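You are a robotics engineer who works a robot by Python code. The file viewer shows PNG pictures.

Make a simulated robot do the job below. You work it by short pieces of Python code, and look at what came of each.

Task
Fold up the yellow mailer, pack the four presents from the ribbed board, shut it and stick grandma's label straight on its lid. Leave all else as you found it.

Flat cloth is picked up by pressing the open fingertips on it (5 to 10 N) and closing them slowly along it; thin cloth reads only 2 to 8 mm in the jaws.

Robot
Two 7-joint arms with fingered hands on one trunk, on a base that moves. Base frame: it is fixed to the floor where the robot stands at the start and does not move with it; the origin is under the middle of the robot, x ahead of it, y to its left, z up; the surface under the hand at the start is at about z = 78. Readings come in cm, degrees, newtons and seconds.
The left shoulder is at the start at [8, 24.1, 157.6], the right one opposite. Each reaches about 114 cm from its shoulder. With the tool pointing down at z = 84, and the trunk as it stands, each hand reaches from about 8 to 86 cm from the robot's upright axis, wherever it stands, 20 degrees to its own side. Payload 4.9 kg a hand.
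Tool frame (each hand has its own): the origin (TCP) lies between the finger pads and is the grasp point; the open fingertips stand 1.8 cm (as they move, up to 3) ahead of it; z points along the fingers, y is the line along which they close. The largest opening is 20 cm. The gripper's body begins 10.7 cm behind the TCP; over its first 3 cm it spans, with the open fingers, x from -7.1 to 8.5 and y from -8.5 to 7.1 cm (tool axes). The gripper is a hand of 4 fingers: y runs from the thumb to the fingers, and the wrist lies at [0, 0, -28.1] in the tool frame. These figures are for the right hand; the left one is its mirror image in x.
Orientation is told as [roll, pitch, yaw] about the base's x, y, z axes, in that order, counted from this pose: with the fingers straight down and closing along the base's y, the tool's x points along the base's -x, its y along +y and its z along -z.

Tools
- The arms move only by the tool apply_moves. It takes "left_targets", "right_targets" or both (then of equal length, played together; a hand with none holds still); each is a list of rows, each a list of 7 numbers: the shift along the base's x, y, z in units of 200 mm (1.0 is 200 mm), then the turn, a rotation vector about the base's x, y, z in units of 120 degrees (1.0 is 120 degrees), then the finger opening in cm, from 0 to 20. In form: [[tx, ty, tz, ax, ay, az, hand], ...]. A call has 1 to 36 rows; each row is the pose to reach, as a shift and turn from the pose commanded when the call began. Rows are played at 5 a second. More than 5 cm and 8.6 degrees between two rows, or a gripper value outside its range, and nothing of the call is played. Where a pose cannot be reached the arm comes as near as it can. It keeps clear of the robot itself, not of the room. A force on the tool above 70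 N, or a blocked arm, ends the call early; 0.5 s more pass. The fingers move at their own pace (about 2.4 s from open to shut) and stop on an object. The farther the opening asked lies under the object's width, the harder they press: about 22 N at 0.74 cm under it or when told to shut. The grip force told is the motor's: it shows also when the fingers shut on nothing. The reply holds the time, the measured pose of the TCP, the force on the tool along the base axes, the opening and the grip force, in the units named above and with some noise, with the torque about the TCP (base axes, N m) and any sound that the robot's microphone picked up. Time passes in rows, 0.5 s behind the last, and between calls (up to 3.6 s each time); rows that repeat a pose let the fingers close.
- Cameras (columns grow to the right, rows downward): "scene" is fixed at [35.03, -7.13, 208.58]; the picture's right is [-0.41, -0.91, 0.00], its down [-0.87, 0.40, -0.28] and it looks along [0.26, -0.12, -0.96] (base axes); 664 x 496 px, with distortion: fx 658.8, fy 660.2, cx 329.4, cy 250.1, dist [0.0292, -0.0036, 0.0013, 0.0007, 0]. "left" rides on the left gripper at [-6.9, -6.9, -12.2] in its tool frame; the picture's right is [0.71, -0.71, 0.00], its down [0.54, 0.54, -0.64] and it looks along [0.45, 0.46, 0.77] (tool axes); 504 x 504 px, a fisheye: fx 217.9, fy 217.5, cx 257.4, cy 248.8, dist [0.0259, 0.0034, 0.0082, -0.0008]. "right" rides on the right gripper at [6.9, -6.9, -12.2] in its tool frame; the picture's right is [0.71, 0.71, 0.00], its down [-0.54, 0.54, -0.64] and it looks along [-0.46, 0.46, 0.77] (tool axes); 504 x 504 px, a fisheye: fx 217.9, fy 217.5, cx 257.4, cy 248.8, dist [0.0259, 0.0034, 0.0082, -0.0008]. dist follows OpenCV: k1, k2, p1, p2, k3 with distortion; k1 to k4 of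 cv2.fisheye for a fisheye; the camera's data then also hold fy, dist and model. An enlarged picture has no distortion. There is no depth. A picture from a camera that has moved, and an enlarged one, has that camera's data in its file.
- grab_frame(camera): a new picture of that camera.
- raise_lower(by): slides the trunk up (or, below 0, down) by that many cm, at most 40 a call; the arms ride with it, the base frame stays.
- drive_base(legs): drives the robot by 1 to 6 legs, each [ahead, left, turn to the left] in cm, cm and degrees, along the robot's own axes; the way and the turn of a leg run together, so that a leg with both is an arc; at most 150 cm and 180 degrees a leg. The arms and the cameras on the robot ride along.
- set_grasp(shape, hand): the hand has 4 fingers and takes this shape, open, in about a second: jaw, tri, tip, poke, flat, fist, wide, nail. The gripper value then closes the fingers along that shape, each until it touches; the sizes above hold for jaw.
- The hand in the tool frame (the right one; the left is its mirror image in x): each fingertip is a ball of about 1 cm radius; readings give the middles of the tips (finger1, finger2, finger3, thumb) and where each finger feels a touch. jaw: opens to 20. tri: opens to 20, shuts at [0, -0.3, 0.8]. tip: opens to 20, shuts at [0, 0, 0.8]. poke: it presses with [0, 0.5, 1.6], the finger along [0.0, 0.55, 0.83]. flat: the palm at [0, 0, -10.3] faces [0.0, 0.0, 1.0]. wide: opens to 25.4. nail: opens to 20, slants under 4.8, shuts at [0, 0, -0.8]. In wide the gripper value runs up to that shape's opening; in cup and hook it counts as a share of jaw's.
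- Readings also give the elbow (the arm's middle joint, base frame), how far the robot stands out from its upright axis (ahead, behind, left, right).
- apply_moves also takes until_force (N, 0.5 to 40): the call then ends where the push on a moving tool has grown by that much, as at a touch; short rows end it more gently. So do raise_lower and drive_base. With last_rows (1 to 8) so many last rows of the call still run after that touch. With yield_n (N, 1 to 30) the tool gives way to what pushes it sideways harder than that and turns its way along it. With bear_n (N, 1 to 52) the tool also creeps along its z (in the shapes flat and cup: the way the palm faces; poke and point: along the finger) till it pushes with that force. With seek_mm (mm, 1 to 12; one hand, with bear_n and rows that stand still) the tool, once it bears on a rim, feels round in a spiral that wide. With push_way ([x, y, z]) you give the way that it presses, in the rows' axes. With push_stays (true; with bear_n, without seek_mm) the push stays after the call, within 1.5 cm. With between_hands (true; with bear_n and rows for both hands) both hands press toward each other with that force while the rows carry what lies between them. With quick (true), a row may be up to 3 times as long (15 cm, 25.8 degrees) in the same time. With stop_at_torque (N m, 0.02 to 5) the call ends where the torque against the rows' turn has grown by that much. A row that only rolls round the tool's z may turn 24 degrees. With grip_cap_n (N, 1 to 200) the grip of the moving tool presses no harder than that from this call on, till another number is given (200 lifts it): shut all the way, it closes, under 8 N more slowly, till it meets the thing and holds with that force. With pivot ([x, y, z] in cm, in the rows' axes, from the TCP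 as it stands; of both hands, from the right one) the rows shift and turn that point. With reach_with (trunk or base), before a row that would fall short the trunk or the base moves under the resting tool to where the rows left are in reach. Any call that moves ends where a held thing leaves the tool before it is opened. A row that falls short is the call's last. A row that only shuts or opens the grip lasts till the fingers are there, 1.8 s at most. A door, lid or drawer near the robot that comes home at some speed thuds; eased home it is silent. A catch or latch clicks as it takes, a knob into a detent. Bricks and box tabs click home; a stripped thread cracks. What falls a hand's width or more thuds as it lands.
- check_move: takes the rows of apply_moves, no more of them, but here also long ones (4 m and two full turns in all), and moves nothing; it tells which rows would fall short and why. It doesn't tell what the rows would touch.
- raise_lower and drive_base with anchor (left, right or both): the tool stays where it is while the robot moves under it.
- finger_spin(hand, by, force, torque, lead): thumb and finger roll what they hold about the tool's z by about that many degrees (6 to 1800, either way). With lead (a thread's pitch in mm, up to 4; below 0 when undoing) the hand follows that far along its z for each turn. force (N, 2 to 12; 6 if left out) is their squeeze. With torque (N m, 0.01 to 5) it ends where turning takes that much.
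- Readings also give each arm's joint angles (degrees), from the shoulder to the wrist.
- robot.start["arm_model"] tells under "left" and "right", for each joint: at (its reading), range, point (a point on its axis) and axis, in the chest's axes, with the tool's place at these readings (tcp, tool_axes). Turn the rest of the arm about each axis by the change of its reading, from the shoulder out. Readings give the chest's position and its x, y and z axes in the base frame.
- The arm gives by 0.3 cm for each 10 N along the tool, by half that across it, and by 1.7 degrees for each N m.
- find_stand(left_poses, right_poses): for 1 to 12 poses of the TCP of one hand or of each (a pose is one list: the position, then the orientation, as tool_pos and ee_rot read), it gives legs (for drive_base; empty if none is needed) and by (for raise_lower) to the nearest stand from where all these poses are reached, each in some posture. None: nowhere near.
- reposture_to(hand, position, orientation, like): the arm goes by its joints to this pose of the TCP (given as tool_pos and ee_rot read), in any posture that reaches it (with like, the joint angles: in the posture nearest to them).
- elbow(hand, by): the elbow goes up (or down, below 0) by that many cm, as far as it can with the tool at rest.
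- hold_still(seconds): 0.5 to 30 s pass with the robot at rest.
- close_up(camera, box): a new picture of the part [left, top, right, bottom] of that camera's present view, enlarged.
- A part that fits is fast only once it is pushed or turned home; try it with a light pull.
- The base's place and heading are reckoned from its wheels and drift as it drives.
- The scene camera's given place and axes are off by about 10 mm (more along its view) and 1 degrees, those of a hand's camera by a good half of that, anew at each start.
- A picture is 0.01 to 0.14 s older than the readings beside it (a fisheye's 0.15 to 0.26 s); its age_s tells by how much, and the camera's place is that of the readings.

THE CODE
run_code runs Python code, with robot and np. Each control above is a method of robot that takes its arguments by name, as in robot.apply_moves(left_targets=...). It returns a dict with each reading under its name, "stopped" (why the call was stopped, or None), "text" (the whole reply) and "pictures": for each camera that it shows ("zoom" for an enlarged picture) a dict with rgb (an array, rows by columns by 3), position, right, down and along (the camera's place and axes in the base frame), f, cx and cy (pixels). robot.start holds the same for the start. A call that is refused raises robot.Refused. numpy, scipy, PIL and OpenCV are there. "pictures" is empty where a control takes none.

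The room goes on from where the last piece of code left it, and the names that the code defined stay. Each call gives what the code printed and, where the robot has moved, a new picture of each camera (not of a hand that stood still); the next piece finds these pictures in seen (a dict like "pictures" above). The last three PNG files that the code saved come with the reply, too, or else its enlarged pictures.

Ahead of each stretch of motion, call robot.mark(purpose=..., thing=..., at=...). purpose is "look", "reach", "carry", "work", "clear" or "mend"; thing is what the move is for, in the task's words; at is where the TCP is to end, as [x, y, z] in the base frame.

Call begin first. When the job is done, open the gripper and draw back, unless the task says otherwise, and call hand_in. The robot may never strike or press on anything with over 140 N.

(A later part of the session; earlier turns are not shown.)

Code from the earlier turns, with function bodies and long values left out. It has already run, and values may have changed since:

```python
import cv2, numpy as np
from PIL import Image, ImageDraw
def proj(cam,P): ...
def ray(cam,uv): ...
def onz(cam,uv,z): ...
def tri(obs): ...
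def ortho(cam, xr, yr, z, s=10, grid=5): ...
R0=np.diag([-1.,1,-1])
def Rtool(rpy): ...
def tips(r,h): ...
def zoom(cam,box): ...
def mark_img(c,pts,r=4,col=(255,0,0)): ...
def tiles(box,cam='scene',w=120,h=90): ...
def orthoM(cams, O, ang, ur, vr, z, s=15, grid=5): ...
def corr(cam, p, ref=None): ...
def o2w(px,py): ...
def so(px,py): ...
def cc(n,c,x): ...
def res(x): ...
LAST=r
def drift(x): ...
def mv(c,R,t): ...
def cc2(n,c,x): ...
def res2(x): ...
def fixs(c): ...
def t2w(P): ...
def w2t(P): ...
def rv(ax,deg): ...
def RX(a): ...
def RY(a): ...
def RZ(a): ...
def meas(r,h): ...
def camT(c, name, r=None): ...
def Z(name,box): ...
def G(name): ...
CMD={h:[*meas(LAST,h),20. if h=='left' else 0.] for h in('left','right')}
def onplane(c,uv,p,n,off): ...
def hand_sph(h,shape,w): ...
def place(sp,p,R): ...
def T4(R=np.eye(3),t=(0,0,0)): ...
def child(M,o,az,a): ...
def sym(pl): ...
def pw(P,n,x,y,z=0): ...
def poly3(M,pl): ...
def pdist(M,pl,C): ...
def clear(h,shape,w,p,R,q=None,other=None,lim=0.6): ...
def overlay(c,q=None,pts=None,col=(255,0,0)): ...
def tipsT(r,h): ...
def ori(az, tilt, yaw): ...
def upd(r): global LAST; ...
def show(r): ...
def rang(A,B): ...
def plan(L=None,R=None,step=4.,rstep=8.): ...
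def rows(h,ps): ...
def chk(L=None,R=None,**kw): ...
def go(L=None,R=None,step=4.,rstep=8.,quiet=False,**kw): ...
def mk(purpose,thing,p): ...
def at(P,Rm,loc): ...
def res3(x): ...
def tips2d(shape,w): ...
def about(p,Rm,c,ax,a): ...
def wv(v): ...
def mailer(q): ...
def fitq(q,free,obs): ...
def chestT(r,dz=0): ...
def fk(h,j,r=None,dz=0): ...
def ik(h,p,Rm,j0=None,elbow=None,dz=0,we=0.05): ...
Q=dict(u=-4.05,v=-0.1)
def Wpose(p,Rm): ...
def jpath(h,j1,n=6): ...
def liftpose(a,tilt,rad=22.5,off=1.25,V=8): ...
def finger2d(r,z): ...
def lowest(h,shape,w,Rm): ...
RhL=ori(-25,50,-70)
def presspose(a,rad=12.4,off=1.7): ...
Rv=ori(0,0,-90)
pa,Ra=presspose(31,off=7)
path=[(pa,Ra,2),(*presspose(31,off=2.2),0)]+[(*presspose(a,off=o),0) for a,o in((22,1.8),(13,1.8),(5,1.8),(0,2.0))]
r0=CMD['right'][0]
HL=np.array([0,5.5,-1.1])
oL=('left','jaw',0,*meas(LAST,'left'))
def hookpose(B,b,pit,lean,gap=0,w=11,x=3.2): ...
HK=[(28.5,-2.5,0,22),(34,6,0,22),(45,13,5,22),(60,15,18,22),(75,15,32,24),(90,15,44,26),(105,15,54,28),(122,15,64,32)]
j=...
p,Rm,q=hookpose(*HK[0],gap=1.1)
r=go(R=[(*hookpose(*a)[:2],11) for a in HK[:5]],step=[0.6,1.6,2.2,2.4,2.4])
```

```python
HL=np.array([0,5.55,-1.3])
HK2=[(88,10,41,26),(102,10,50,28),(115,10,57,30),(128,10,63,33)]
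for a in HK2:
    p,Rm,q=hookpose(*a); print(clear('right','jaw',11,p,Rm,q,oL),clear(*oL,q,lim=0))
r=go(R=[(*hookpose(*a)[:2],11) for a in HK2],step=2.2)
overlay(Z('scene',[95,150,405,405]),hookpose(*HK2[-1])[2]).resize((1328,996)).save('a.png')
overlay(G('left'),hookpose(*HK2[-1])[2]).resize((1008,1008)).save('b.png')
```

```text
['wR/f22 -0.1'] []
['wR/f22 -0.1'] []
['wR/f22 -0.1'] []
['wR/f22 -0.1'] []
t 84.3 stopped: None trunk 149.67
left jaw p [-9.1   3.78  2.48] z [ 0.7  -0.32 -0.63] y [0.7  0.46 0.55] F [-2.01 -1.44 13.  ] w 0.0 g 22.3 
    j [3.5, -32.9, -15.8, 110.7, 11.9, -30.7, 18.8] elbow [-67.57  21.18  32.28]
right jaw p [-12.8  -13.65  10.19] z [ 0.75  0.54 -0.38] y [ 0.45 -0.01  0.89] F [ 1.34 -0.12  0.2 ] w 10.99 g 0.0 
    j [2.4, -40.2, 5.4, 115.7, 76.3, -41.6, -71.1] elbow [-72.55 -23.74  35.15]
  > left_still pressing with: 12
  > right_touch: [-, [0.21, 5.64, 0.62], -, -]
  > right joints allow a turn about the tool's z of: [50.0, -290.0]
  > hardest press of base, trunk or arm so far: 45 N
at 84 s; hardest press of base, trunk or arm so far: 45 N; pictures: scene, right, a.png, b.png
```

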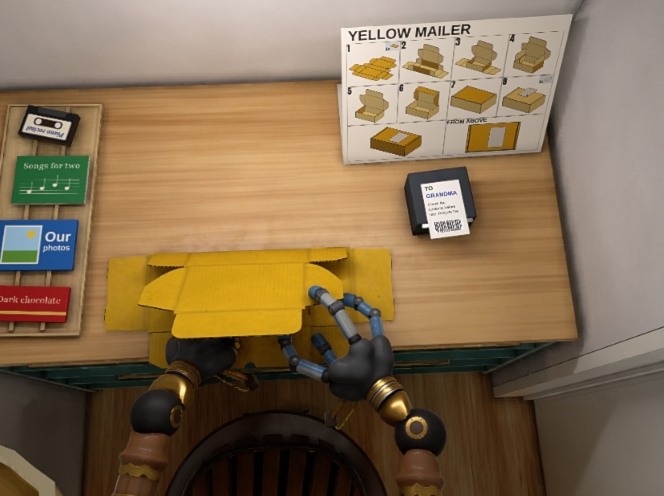

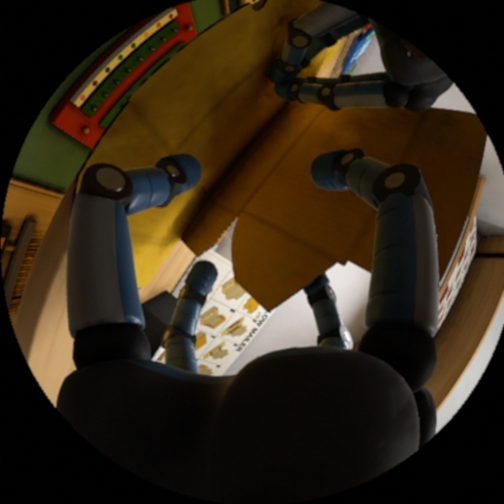

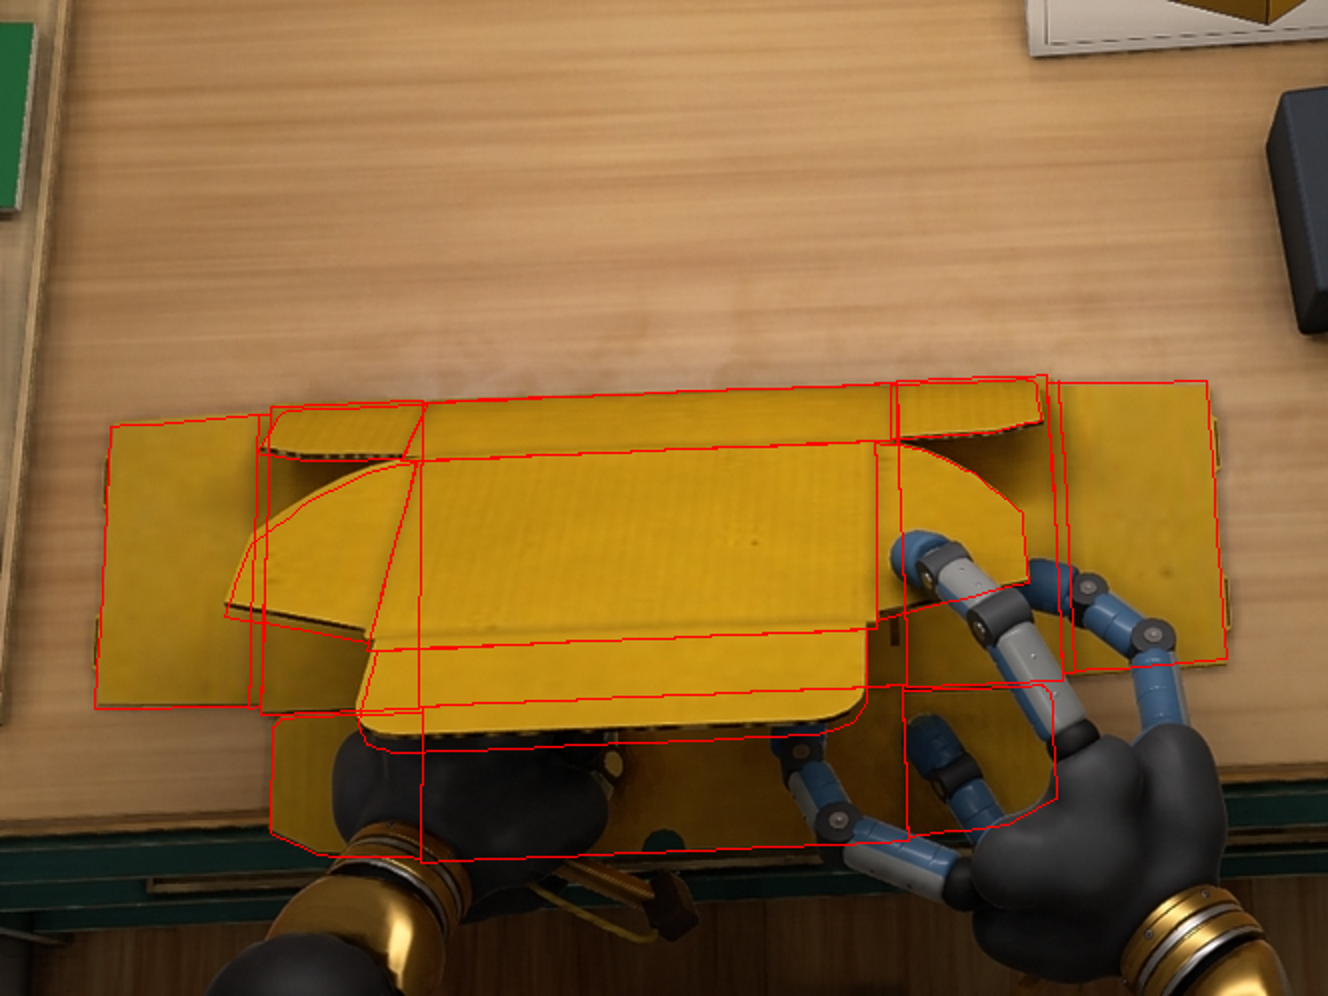

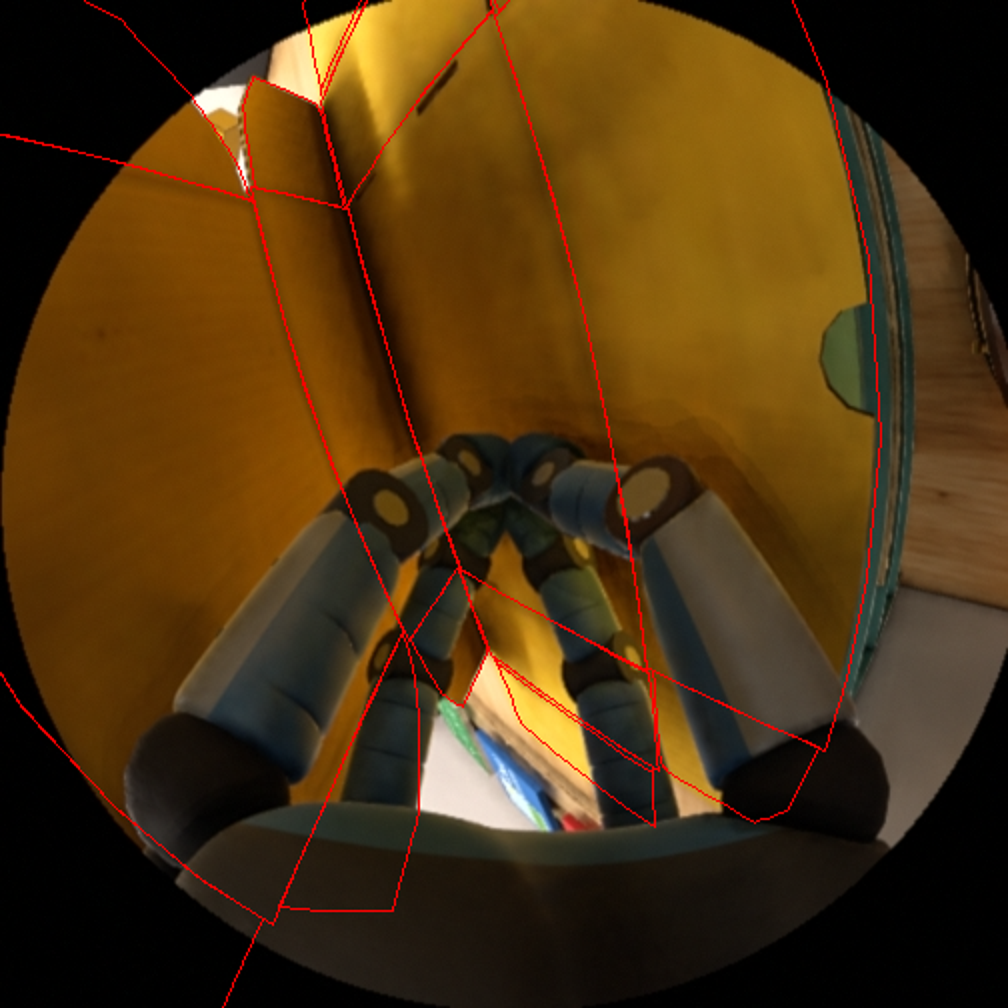

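```python
HK3=[(116,7,56,30),(103,4,48,28),(90,1,38,26)]
r=go(R=[(*hookpose(*a)[:2],11) for a in HK3]+[(*hookpose(*HK3[-1])[:2],11)]*2,step=3)
overlay(Z('scene',[95,150,405,405]),{**Q,'B':90}).resize((1328,996)).save('a.png')
overlay(G('left'),{**Q,'B':90}).resize((1008,1008)).save('b.png')
```

```text
t 86.4 stopped: None trunk 149.77
left jaw p [-9.09  3.77  2.48] z [ 0.7  -0.32 -0.63] y [0.7  0.46 0.55] F [-1.82 -0.83 10.8 ] w 0.0 g 22.3 
    j [3.6, -33.0, -15.9, 110.8, 11.6, -30.7, 18.9] elbow [-67.79  21.45  32.22]
right jaw p [  0.01 -14.13  17.3 ] z [ 0.55  0.44 -0.71] y [ 0.79 -0.    0.61] F [ 0.28  0.65 -0.7 ] w 10.98 g 0.0 
    j [7.1, -16.9, -2.6, 125.6, 29.3, -75.2, -12.8] elbow [-55.65 -23.16  27.71]
  > left_mean force: [-2.32, 0.05, 12.49]
  > left_still pressing with: 12
  > right_mean force: [-0.08, 0.23, -0.29]
  > right joints allow a turn about the tool's z of: [70.0, -170.0]
  > hardest press of base, trunk or arm so far: 45 N
at 86 s; hardest press of base, trunk or arm so far: 45 N; pictures: scene, right, a.png, b.png
```

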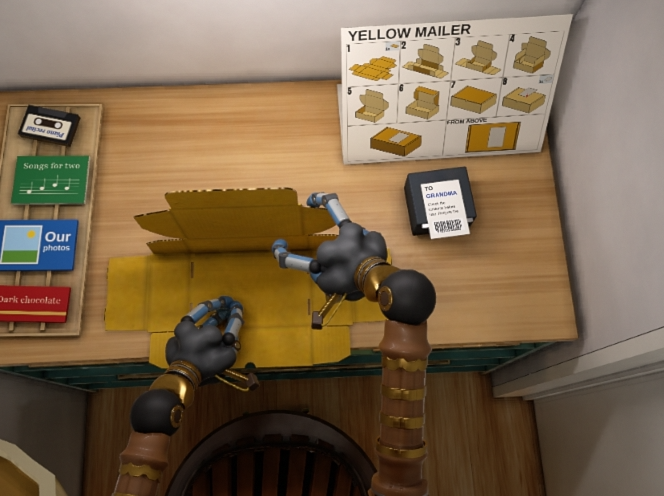

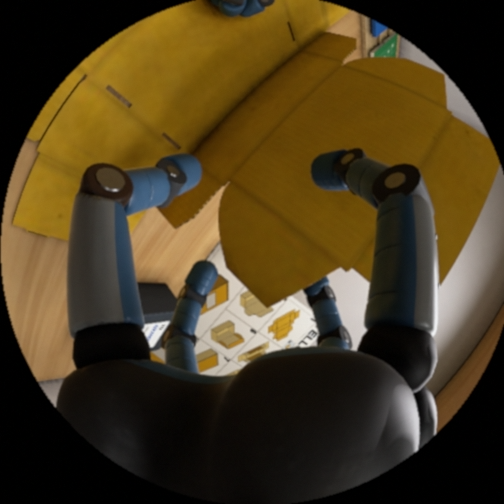

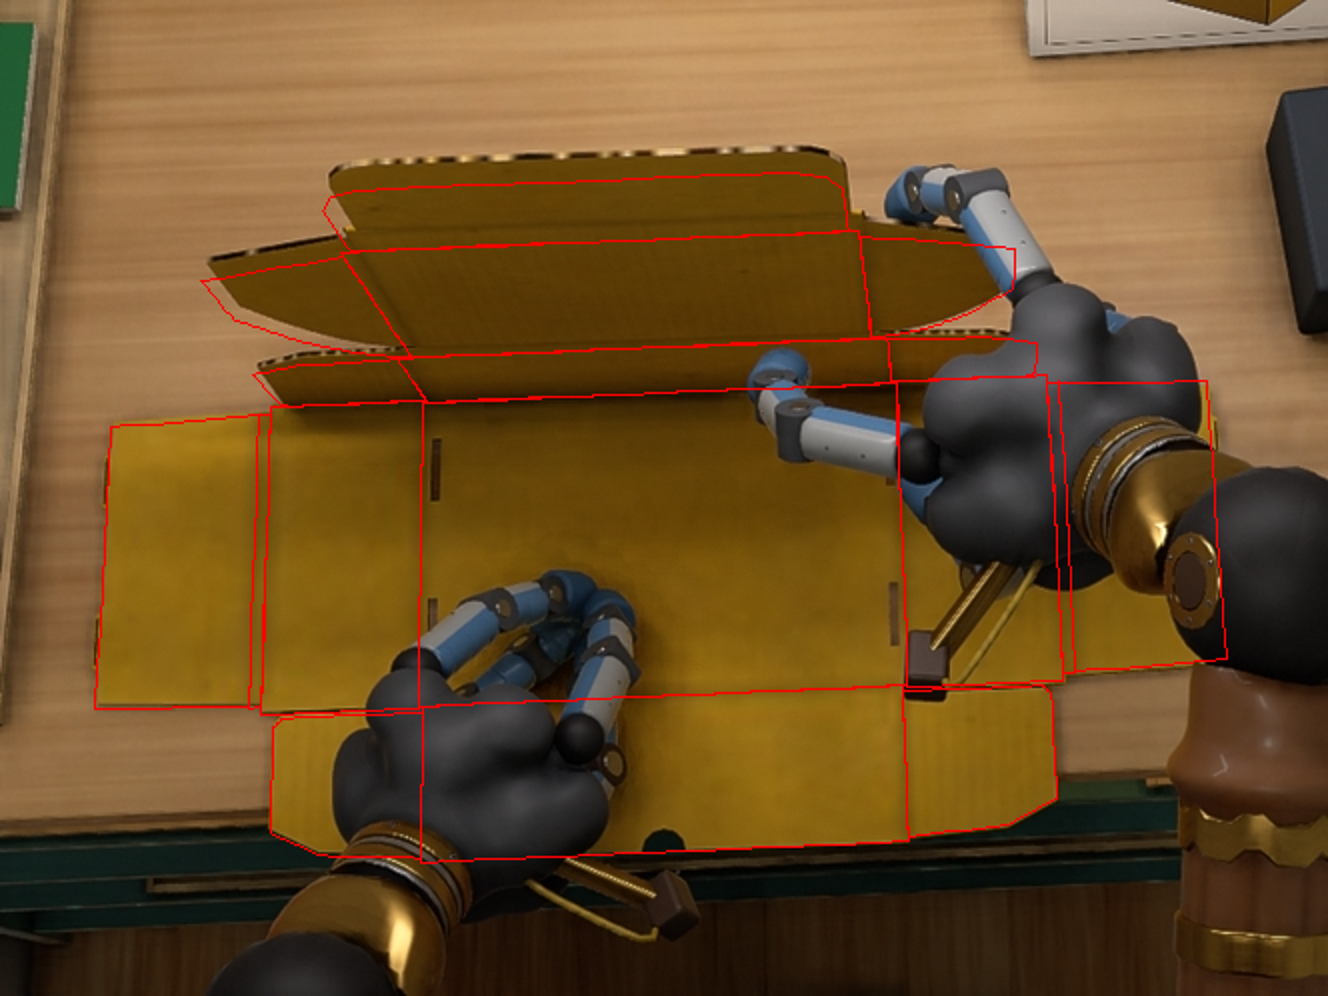

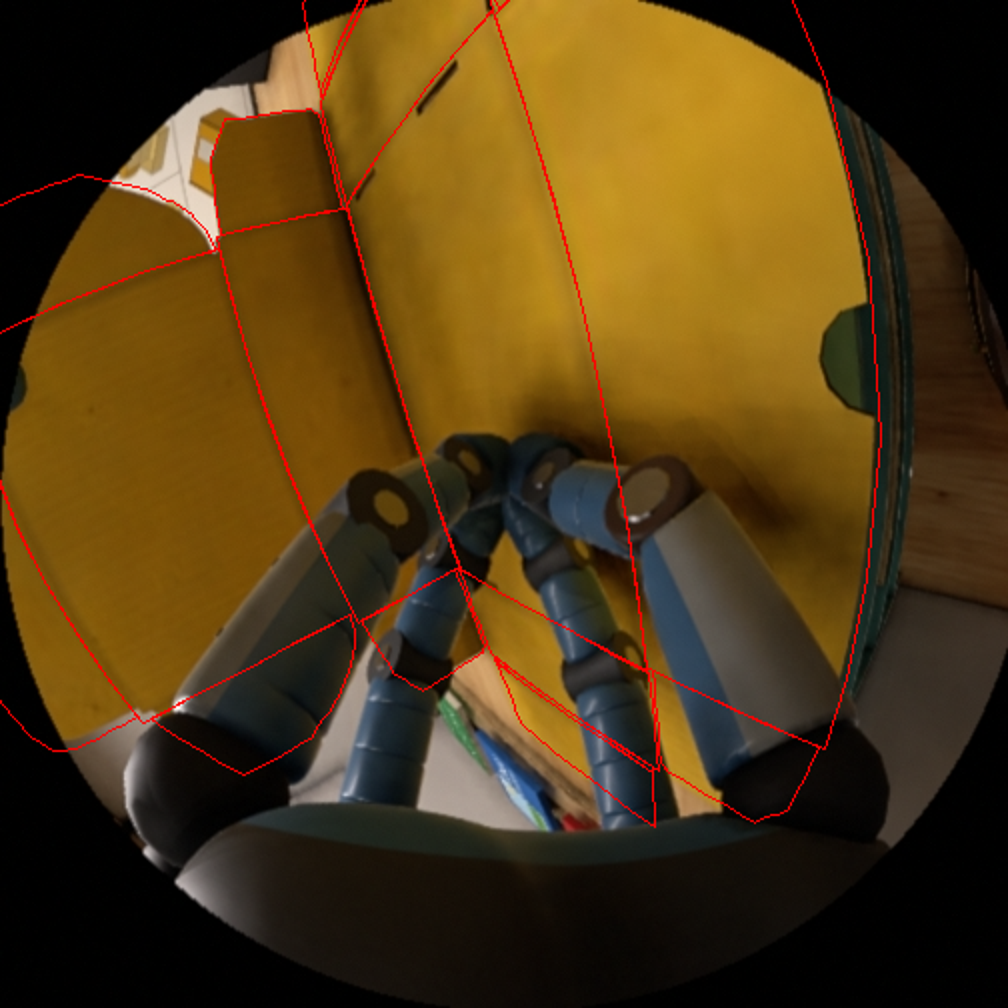

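```python
a=(83,0,34,26)
r=go(R=[(*hookpose(*a)[:2],11)]*3,step=3)
zs=Z('scene',[95,150,405,405]); overlay(zs,{**Q,'B':87}).resize((1328,996)).save('a.png')
```

```text
t 87.5 stopped: None trunk 149.77
left jaw p [-9.01  3.72  2.52] z [ 0.7  -0.32 -0.64] y [0.7  0.46 0.54] F [-3.62  0.18 11.1 ] w 0.0 g 22.2 
    j [3.6, -32.9, -15.9, 110.8, 11.6, -30.8, 18.9] elbow [-67.61  21.41  32.03]
right jaw p [  2.63 -14.11  17.32] z [ 0.51  0.43 -0.75] y [0.83 0.   0.56] F [0.09 0.04 0.4 ] w 10.98 g 0.1 
    j [6.7, -11.3, -3.2, 122.7, 27.5, -80.1, -9.1] elbow [-51.44 -23.59  27.14]
  > left_mean force: [-3.35, -0.02, 12.46]
  > left_still pressing with: 12
  > right_mean force: [-0.38, 0.0, 0.08]
  > right joints allow a turn about the tool's z of: [190.0, -170.0]
  > hardest press of base, trunk or arm so far: 45 N
at 87 s; hardest press of base, trunk or arm so far: 45 N; pictures: scene, right, a.png
```

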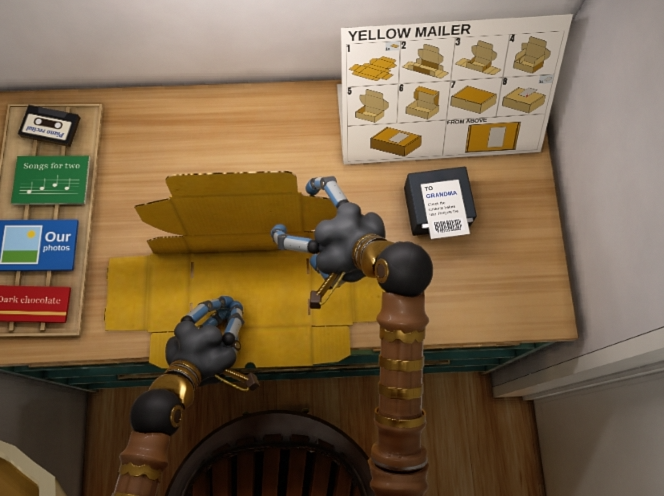

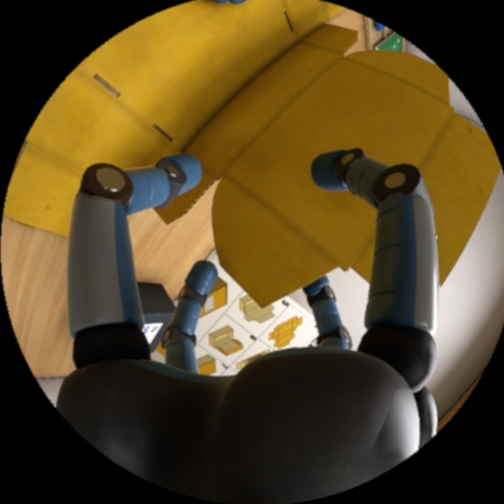

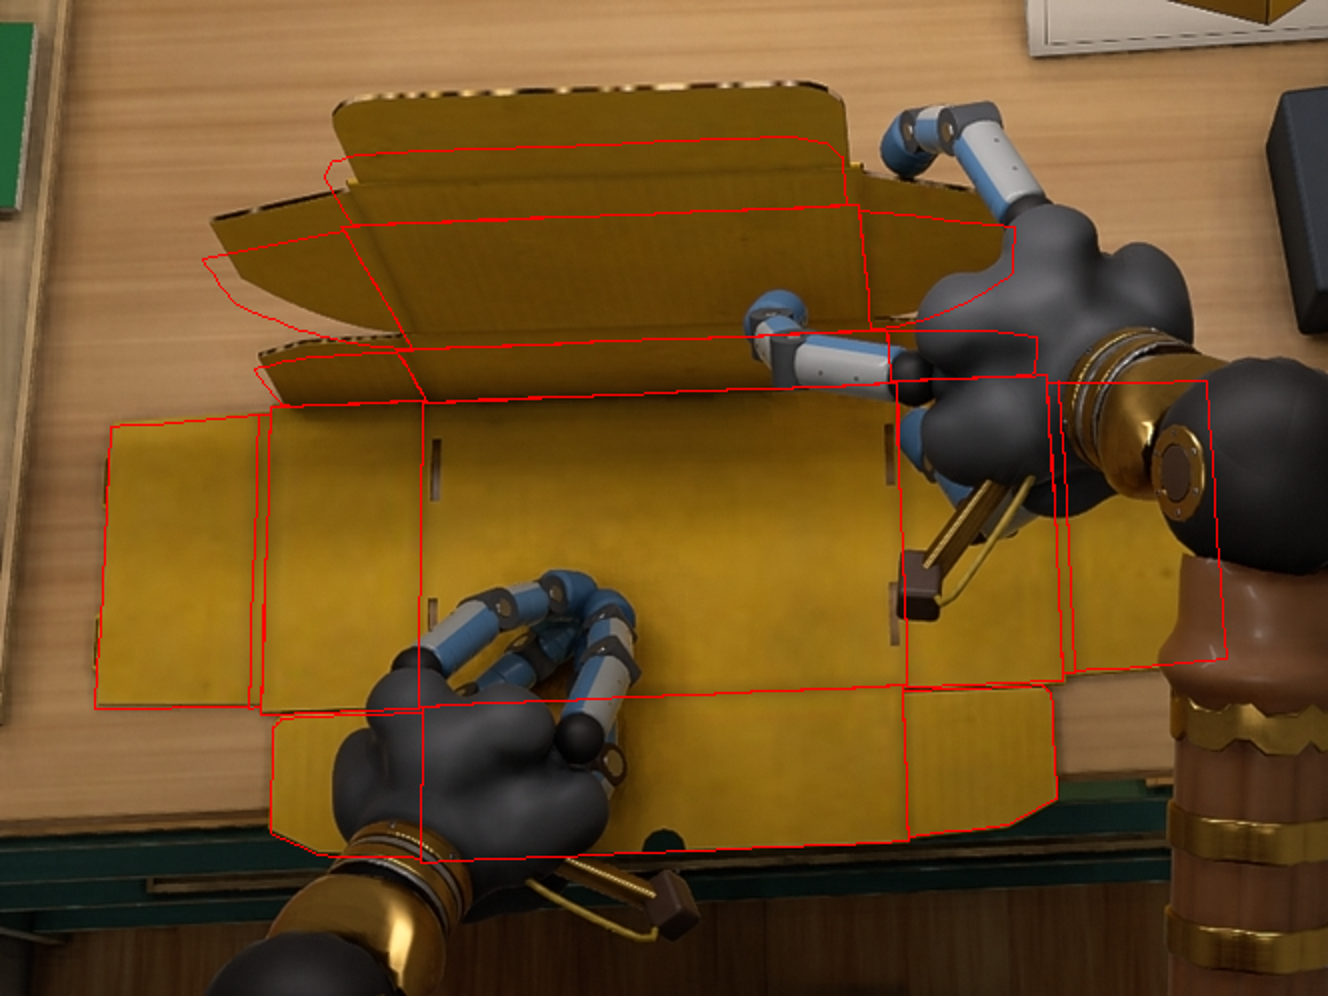

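```python
h2=lambda u,v:(u/2,v/2)
q=fitq({**Q,'B':81},['B','lid','wL'],[(zs,('wL',6.95,-12.5),h2(212,219)),(zs,('lid',15.6,-11.4),h2(862,165)),(zs,('lid',15.6,11.4),h2(349,183)),(zs,('eBL',7.55,-6.05),h2(259,356)),(zs,('tuck',7.3,0),h2(582,88))])
P=mailer(q); M=P['wR'][0]; print('ball behind wing by',(tipsT(LAST,'right')[1]-M[:3,3])@M[:3,:3])
```

```text
{'B': 80.19, 'lid': 2.51, 'wL': -1.59} rms 1.86
ball behind wing by [ 2.4  12.82 -1.56]
at 87 s; hardest press of base, trunk or arm so far: 45 N; pictures: none, as the robot has not moved
```

```python
Q={**Q,'B':80,'lid':2}
HF=np.array([-4.05-7.96,0,0.1])
def frontpose(a,tilt,w,rad=6.6,off=1.2,V=7):
    Rm=ori(-10,tilt,-100); c,s=np.cos(np.radians(a)),np.sin(np.radians(a))
    return at(HF+[-rad*c-off*s,V,rad*s-off*c],Rm,(0,-w/2-1,0.8)),Rm,w
RhR=ori(90,33,-135); pRh=at((-2.0,-5,1.6),RhR,(0,0,0.8)); oR=('right','jaw',0,pRh,RhR)
print(clear(*oR,{**Q,'F':133},lim=1.5),ik('right',pRh,RhR,elbow=np.array([-45,-35,28])))
FP=[(0,38,12,6.9,2.1),(15,40,12,6.7,1.6),(35,42,11,6.6,1.3),(55,43,10,6.5,1.2),(75,43,9,6.4,1.2),(95,43,8,6.4,1.2),(115,43,8,6.4,1.2),(133,43,8,6.4,1.2)]
for a in FP:
    p,Rm,w=frontpose(*a); print(a[0],p,clear('left','jaw',w,p,Rm,{**Q,'F':a[0]},oR))
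```

```text
['table/f2tip 0.2', 'base/f1tip 0.8', 'base/f2tip 0.0', 'base/f3tip 0.0', 'base/thtip 0.8', 'F/f30 -0.4', 'F/th1 0.7', 'eFR/f30 -0.2', 'lid/palm 1.4', 'wR/palm 1.2'] (array([-99.51, -13.98,  80.8 ,  94.24,  45.18, -81.29,  62.62]), np.float64(0.014629556281679982), array([-41.39, -33.6 ,  28.33]))
0 [-13.96   6.13   2.94] ['F/th2 -0.5']
15 [-14.12   6.16   5.4 ] ['F/th2 -0.4']
35 [-13.93   6.25   7.76] ['F/th2 0.0']
55 [-12.94   6.33   9.41] ['F/thtip 0.1']
75 [-11.4    6.4   10.31] ['F/thtip 0.1']
95 [-9.58  6.46 10.58] ['F/thtip 0.1']
115 [-7.33  6.46 10.4 ] ['F/thtip 0.1']
133 [-5.46  6.46  9.59] ['F/thtip 0.1']
at 87 s; hardest press of base, trunk or arm so far: 45 N; pictures: none, as the robot has not moved
```

```python
RhR=ori(93,33,-133); pRh=at((-1.4,-5,1.9),RhR,(0,0,0.8)); oR=('right','jaw',0,pRh,RhR)
print(clear(*oR,{**Q,'F':132},lim=1.0))
r0,Rr0,_=CMD['right']; l0,Rl0,_=CMD['left']
p0,Rl,w0=frontpose(*FP[0])
Rw=[(r0+[0,-1.2,2.5]-1.2*Rr0[:,2],Rr0,11),(np.array([-4,-14,19]),ori(65,38,-108),7),(np.array([-2.5,-9,9]),ori(88,34,-128),1),(pRh+[0,0,0.3],RhR,0)]
Lw=[(l0+[-0.5,0.3,2],Rl0,2),(p0+[-2.5,0.5,6],ori(-16,42,-88),9),(p0+[-3.3,0,2.5],Rl,12),(p0+[-3.0,0,0.2],Rl,12)]
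pl=plan(Lw,Rw,step=2)
for a,b in zip(pl['left'],pl['right']):
    c=clear('right','jaw',b[2],b[0],b[1],Q,('left','jaw',a[2],a[0],a[1]),lim=0.3)+clear('left','jaw',a[2],a[0],a[1],Q,lim=0.3)
    if c: print(b[0],c)
```

```text
['table/f2tip 0.5', 'base/f2tip 0.3', 'base/f3tip 0.3', 'F/f30 0.6', 'eFR/f30 0.8', 'B/f21 0.9', 'eBR/f20 0.9', 'lid/palm 0.5', 'wR/f20 1.0', 'wR/palm 0.3']
[  2.32 -14.97  19.02] ['wR/f2tip 0.1']
at 87 s; hardest press of base, trunk or arm so far: 45 N; pictures: none, as the robot has not moved
```

```python
RhR=ori(91,33,-133); pRh=at((-1.5,-5,1.9),RhR,(0,0,0.8))
Rw[0]=(r0+[0.6,-1.2,2.8]-1.0*Rr0[:,2],Rr0,11); Rw[-1]=(pRh,RhR,0)
mk('reach','yellow mailer',p0)
r=go(L=Lw,R=Rw,step=[2,3.2,3.2,2],quiet=True)
p=CMD['right'][0].copy()
r=go(R=[(p,RhR,0)]*4,bear_n=17,push_way=[0,0,-1],push_stays=True,quiet=True)
r=go(L=[(p0+[-0.4,0,0],Rl,12)],step=1.2)
overlay(G('left'),Q,tipsT(r,'left')).resize((1008,1008)).save('a.png')
```

```text
t 93.5 stopped: None trunk 149.75
left jaw p [-14.53   6.02   3.1 ] z [ 0.61 -0.11 -0.79] y [ 0.77 -0.14  0.62] F [-3.42 -1.14  0.1 ] w 12.09 g 0.0 
    j [-4.2, -35.2, -18.8, 118.5, -19.5, -47.7, 13.9] elbow [-69.    24.34  33.02]
right jaw p [-1.3  -5.56  2.53] z [-0.02  0.55 -0.83] y [ 0.72 -0.56 -0.39] F [ 3.14 -4.13 16.9 ] w 0.01 g 0.0 
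    j [5.5, 0.8, -9.8, 93.3, 33.6, -92.5, 49.2] elbow [-42.29 -24.15  27.13]
  > left_touch: [[-7.35, -0.63, 1.86], -, [7.16, -0.51, 1.83], [-0.01, -7.43, -4.05]]
  > right_still pressing with: 17
  > right_touch: [-, [-0.32, 2.84, 1.13], [-0.26, 0.42, 1.44], -]
  > left joints allow a turn about the tool's z of: [250.0, 0.0]
  > hardest press of base, trunk or arm so far: 45 N
at 93 s; hardest press of base, trunk or arm so far: 45 N; pictures: scene, right, left, a.png
```

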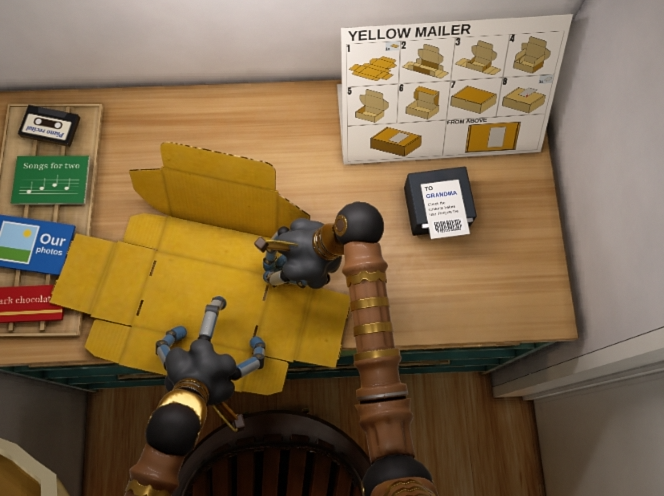

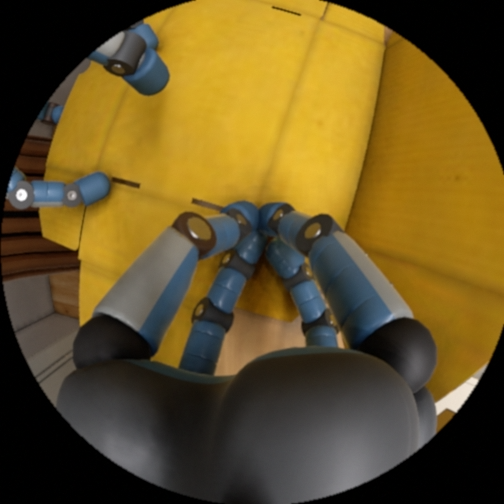

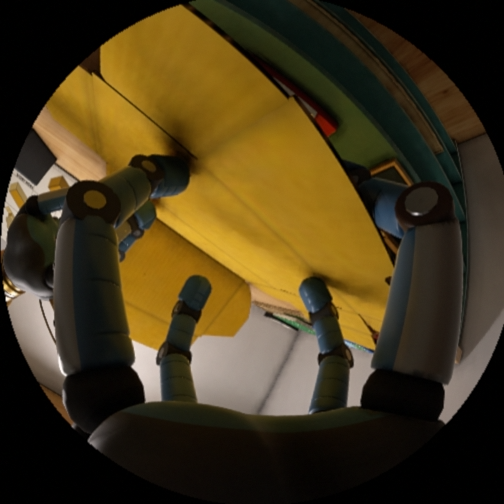

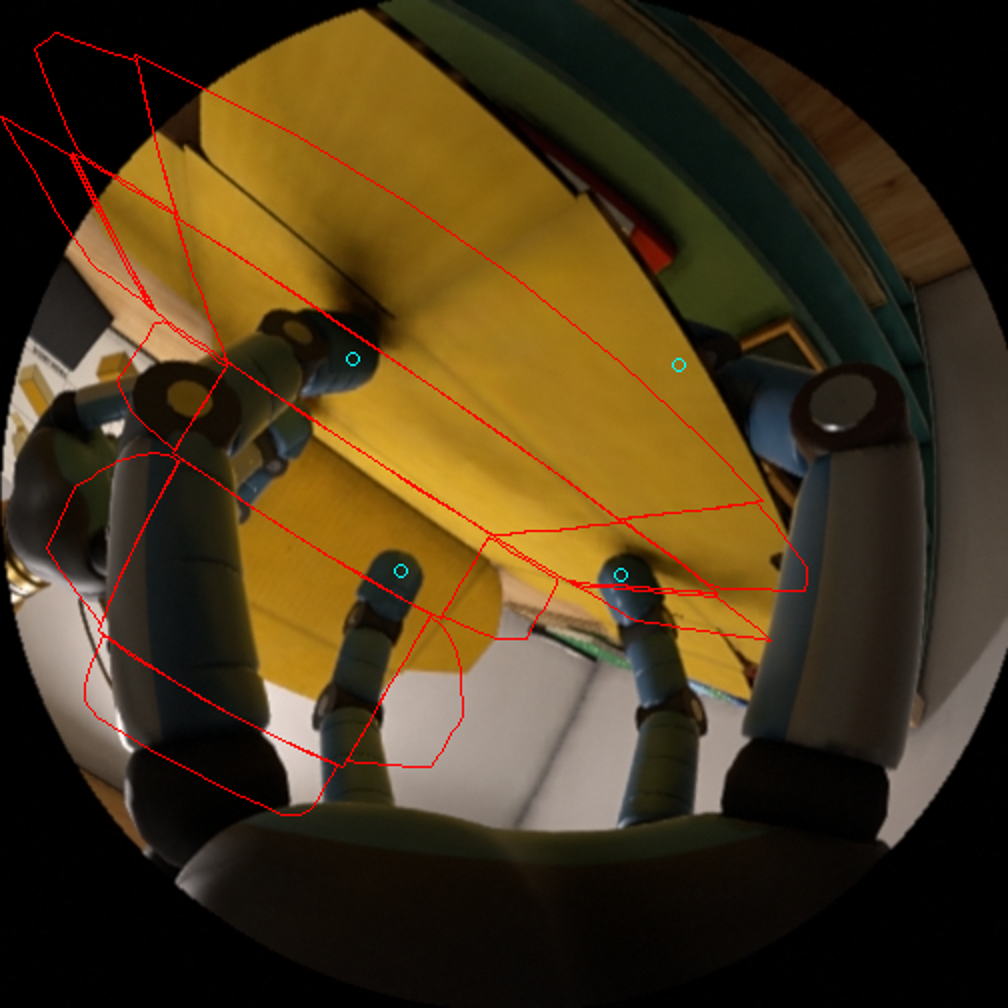

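```python
zs=Z('scene',[40,130,400,400]); Image.fromarray(zs['rgb']).resize((1328,996)).save('a.png')
z2=Z('scene',[0,200,160,340]); Image.fromarray(z2['rgb']).resize((1328,996)).save('b.png')
print(LAST['right_fingertips'],tipsT(LAST,'right'),tipsT(LAST,'left'))
```

```text
[[0.97, 0.38, 0.97], [0.26, 2.15, 0.41], [-0.6, 0.35, 0.77], [-0.02, -0.95, 1.1]] [[-0.38 -4.64  1.95]
 [ 0.42 -6.38  1.44]
 [-1.48 -5.7   1.52]
 [-2.03 -4.42  1.98]] [[-15.33  -0.98   2.43]
 [ -8.68   4.9    6.72]
 [-12.65  12.75   2.56]
 [-19.49   7.02  -1.89]]
at 93 s; hardest press of base, trunk or arm so far: 45 N; pictures: a.png, b.png
```

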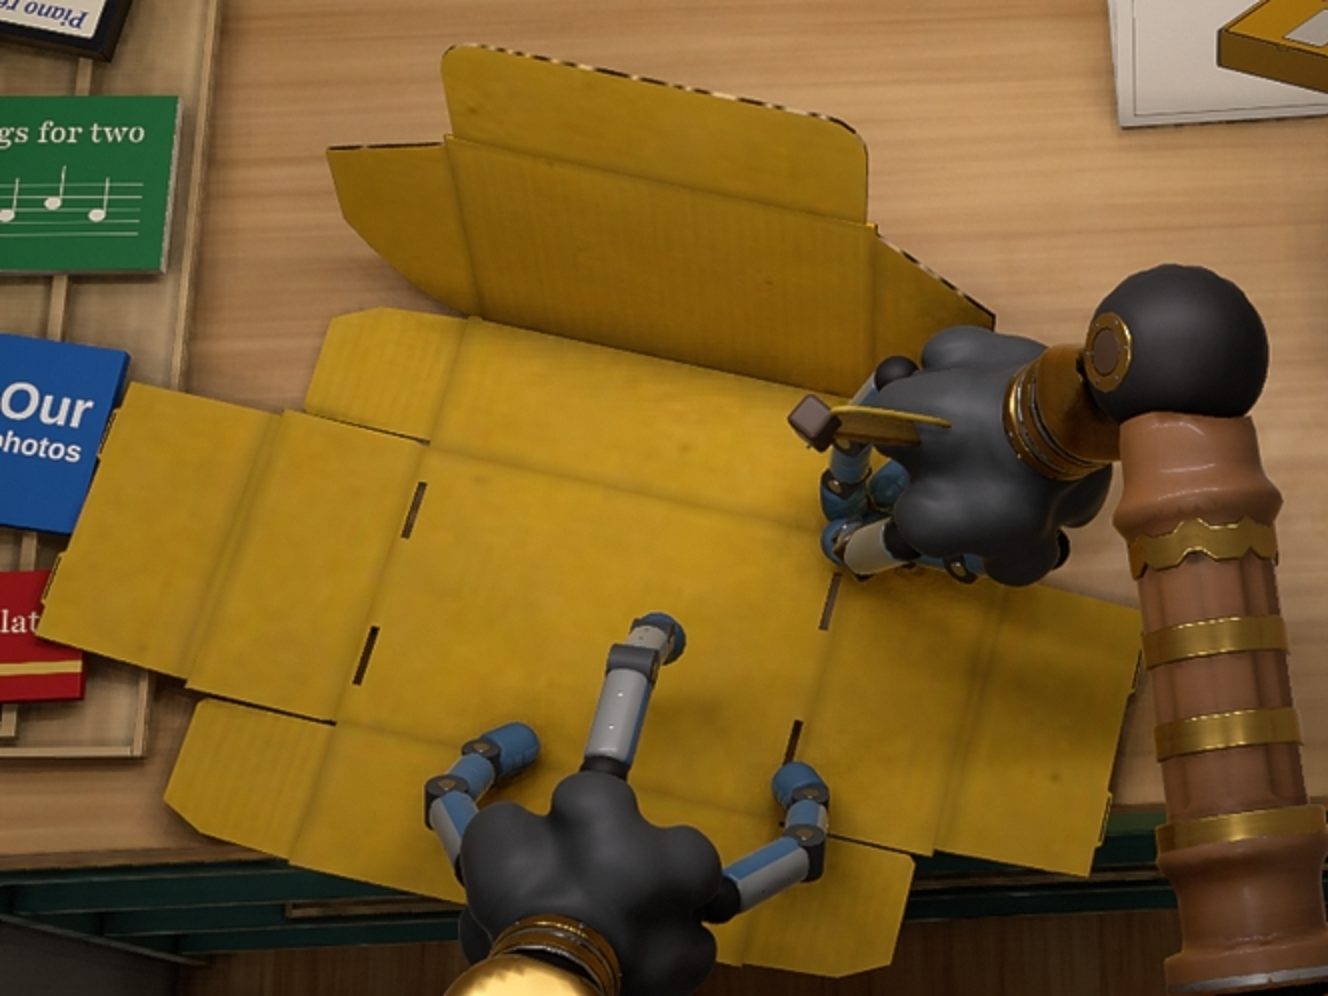

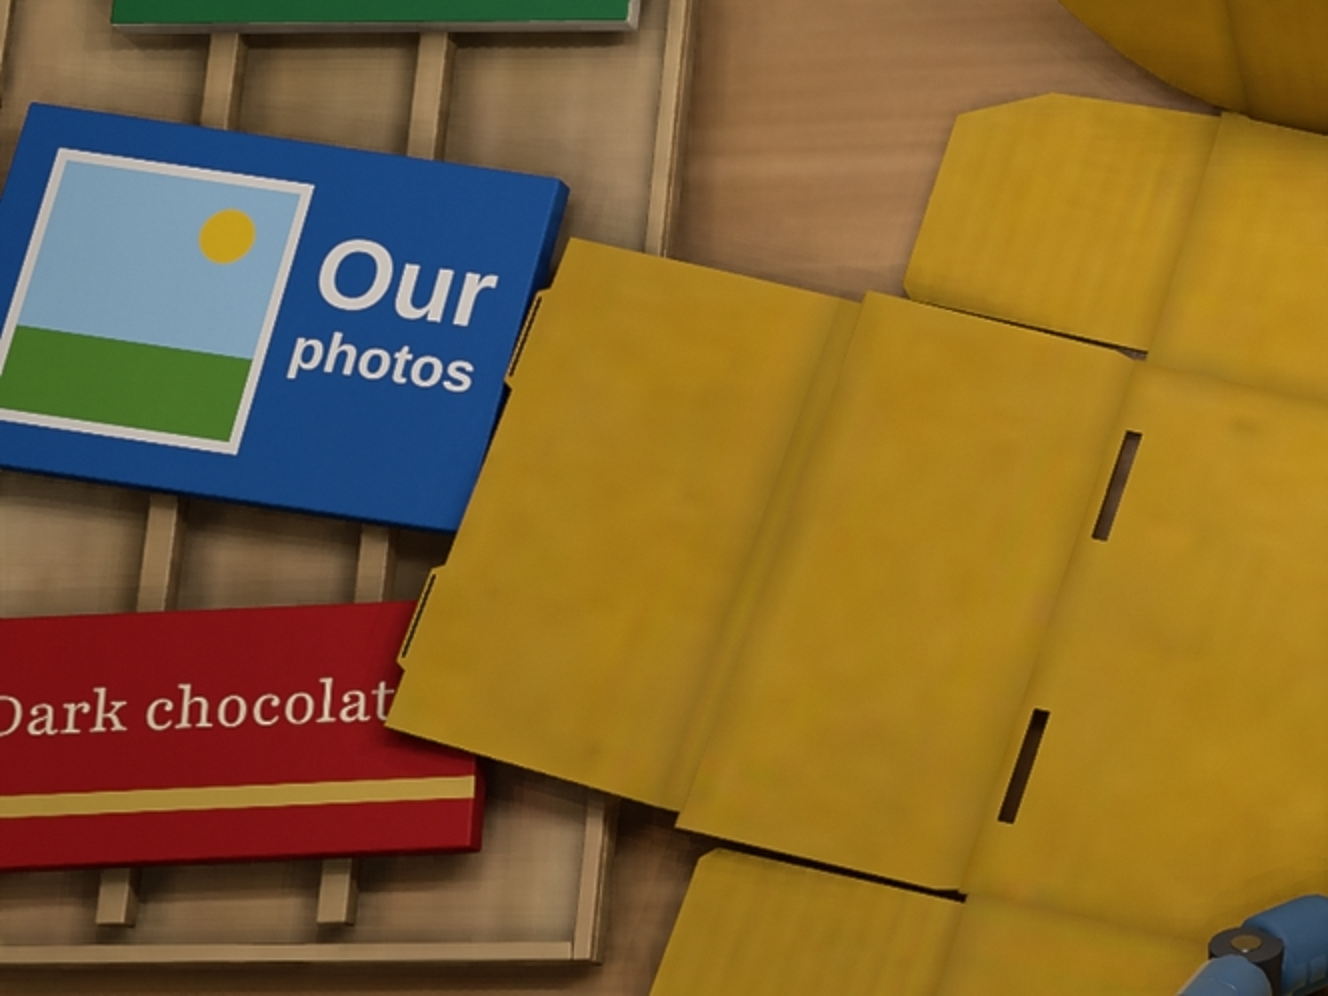

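```python
_m1=mailer
def mailer(q):
    P=_m1(q)
    if q.get('roll'):
        B=P['base'][0]; c=B[:3,3]; Qm=rv(B[:3,0],q['roll']); M=T4(Qm,c-Qm@c); P={n:(M@m,pl) for n,(m,pl) in P.items()}
    return P
cl=G('left'); cr=G('right')
obs=[(zs,('base',4.25,11.83),h2(414,510)),(zs,('base',-4.25,11.83),h2(366,655)),(zs,('base',-4.25,-11.83),h2(793,745)),(zs,('base',4.25,-11.83),h2(831,602)),
 (zs,('iL',7.75,-7.42),h2(132,382)),(zs,('iL',7.75,7.42),h2(35,635)),(zs,('iR',7.75,-7.42),h2(1089,876)),(zs,('sR',7.97,-8.15),h2(931,856)),(zs,('sL',7.97,8.15),h2(185,687)),(zs,('sL',7.97,-8.15),h2(284,409)),
 (zs,('F',7.87,-12.2),h2(289,863)),(zs,('eFL',7.55,6.05),h2(165,799)),(zs,('eFR',7.55,-6.05),h2(889,965)),(zs,('B',7.87,12.2),h2(469,316)),(zs,('eBL',7.55,-6.05),h2(331,319)),
 (zs,('lid',15.6,11.4),h2(445,135)),(zs,('lid',15.6,-11.4),h2(877,225)),(zs,('wL',6.95,-12.5),h2(328,148)),(zs,('wR',6.95,12.5),h2(994,316)),(zs,('tuck',7.3,0),h2(655,78)),
 (cl,('F',7.87,12.2),h2(582,196)),(cl,('sR',7.97,-8.15),h2(186,147)),(cl,('base',-8.05,-12.3),h2(393,318)),(cl,('eFR',7.55,-.75),h2(201,150))]
q2=fitq(dict(u=-6,v=8,yaw=-14,pitch=6,B=6,lid=55),['u','v','yaw','h','pitch','roll','B','lid','F','sL','sR','wL','wR','tuck'],obs)
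overlay(zs,q2).resize((1328,996)).save('a.png'); overlay(cl,q2).resize((1008,1008)).save('b.png'); overlay(cr,q2).resize((1008,1008)).save('c.png')
print(clear('right','jaw',0,*meas(LAST,'right'),q2),clear('left','jaw',12,*meas(LAST,'left'),q2))
```

```text
{'u': -6.06, 'v': 9.12, 'yaw': -14.86, 'h': -0.1, 'pitch': 5.09, 'roll': -0.04, 'B': 2.52, 'lid': 74.0, 'F': 0.36, 'sL': 5.74, 'sR': 0.05, 'wL': -0.8, 'wR': 15.17, 'tuck': -2.89} rms 1.06
['table/f2tip 0.5', 'eBR/f2tip 0.4', 'eBR/f3tip 0.5', 'sR/f3tip 0.4'] ['base/f1tip 0.1', 'base/f3tip 0.0', 'F/f3tip 0.1', 'F/th1 -0.2', 'sR/f1tip 0.1']
at 93 s; hardest press of base, trunk or arm so far: 45 N; pictures: a.png, b.png, c.png
```

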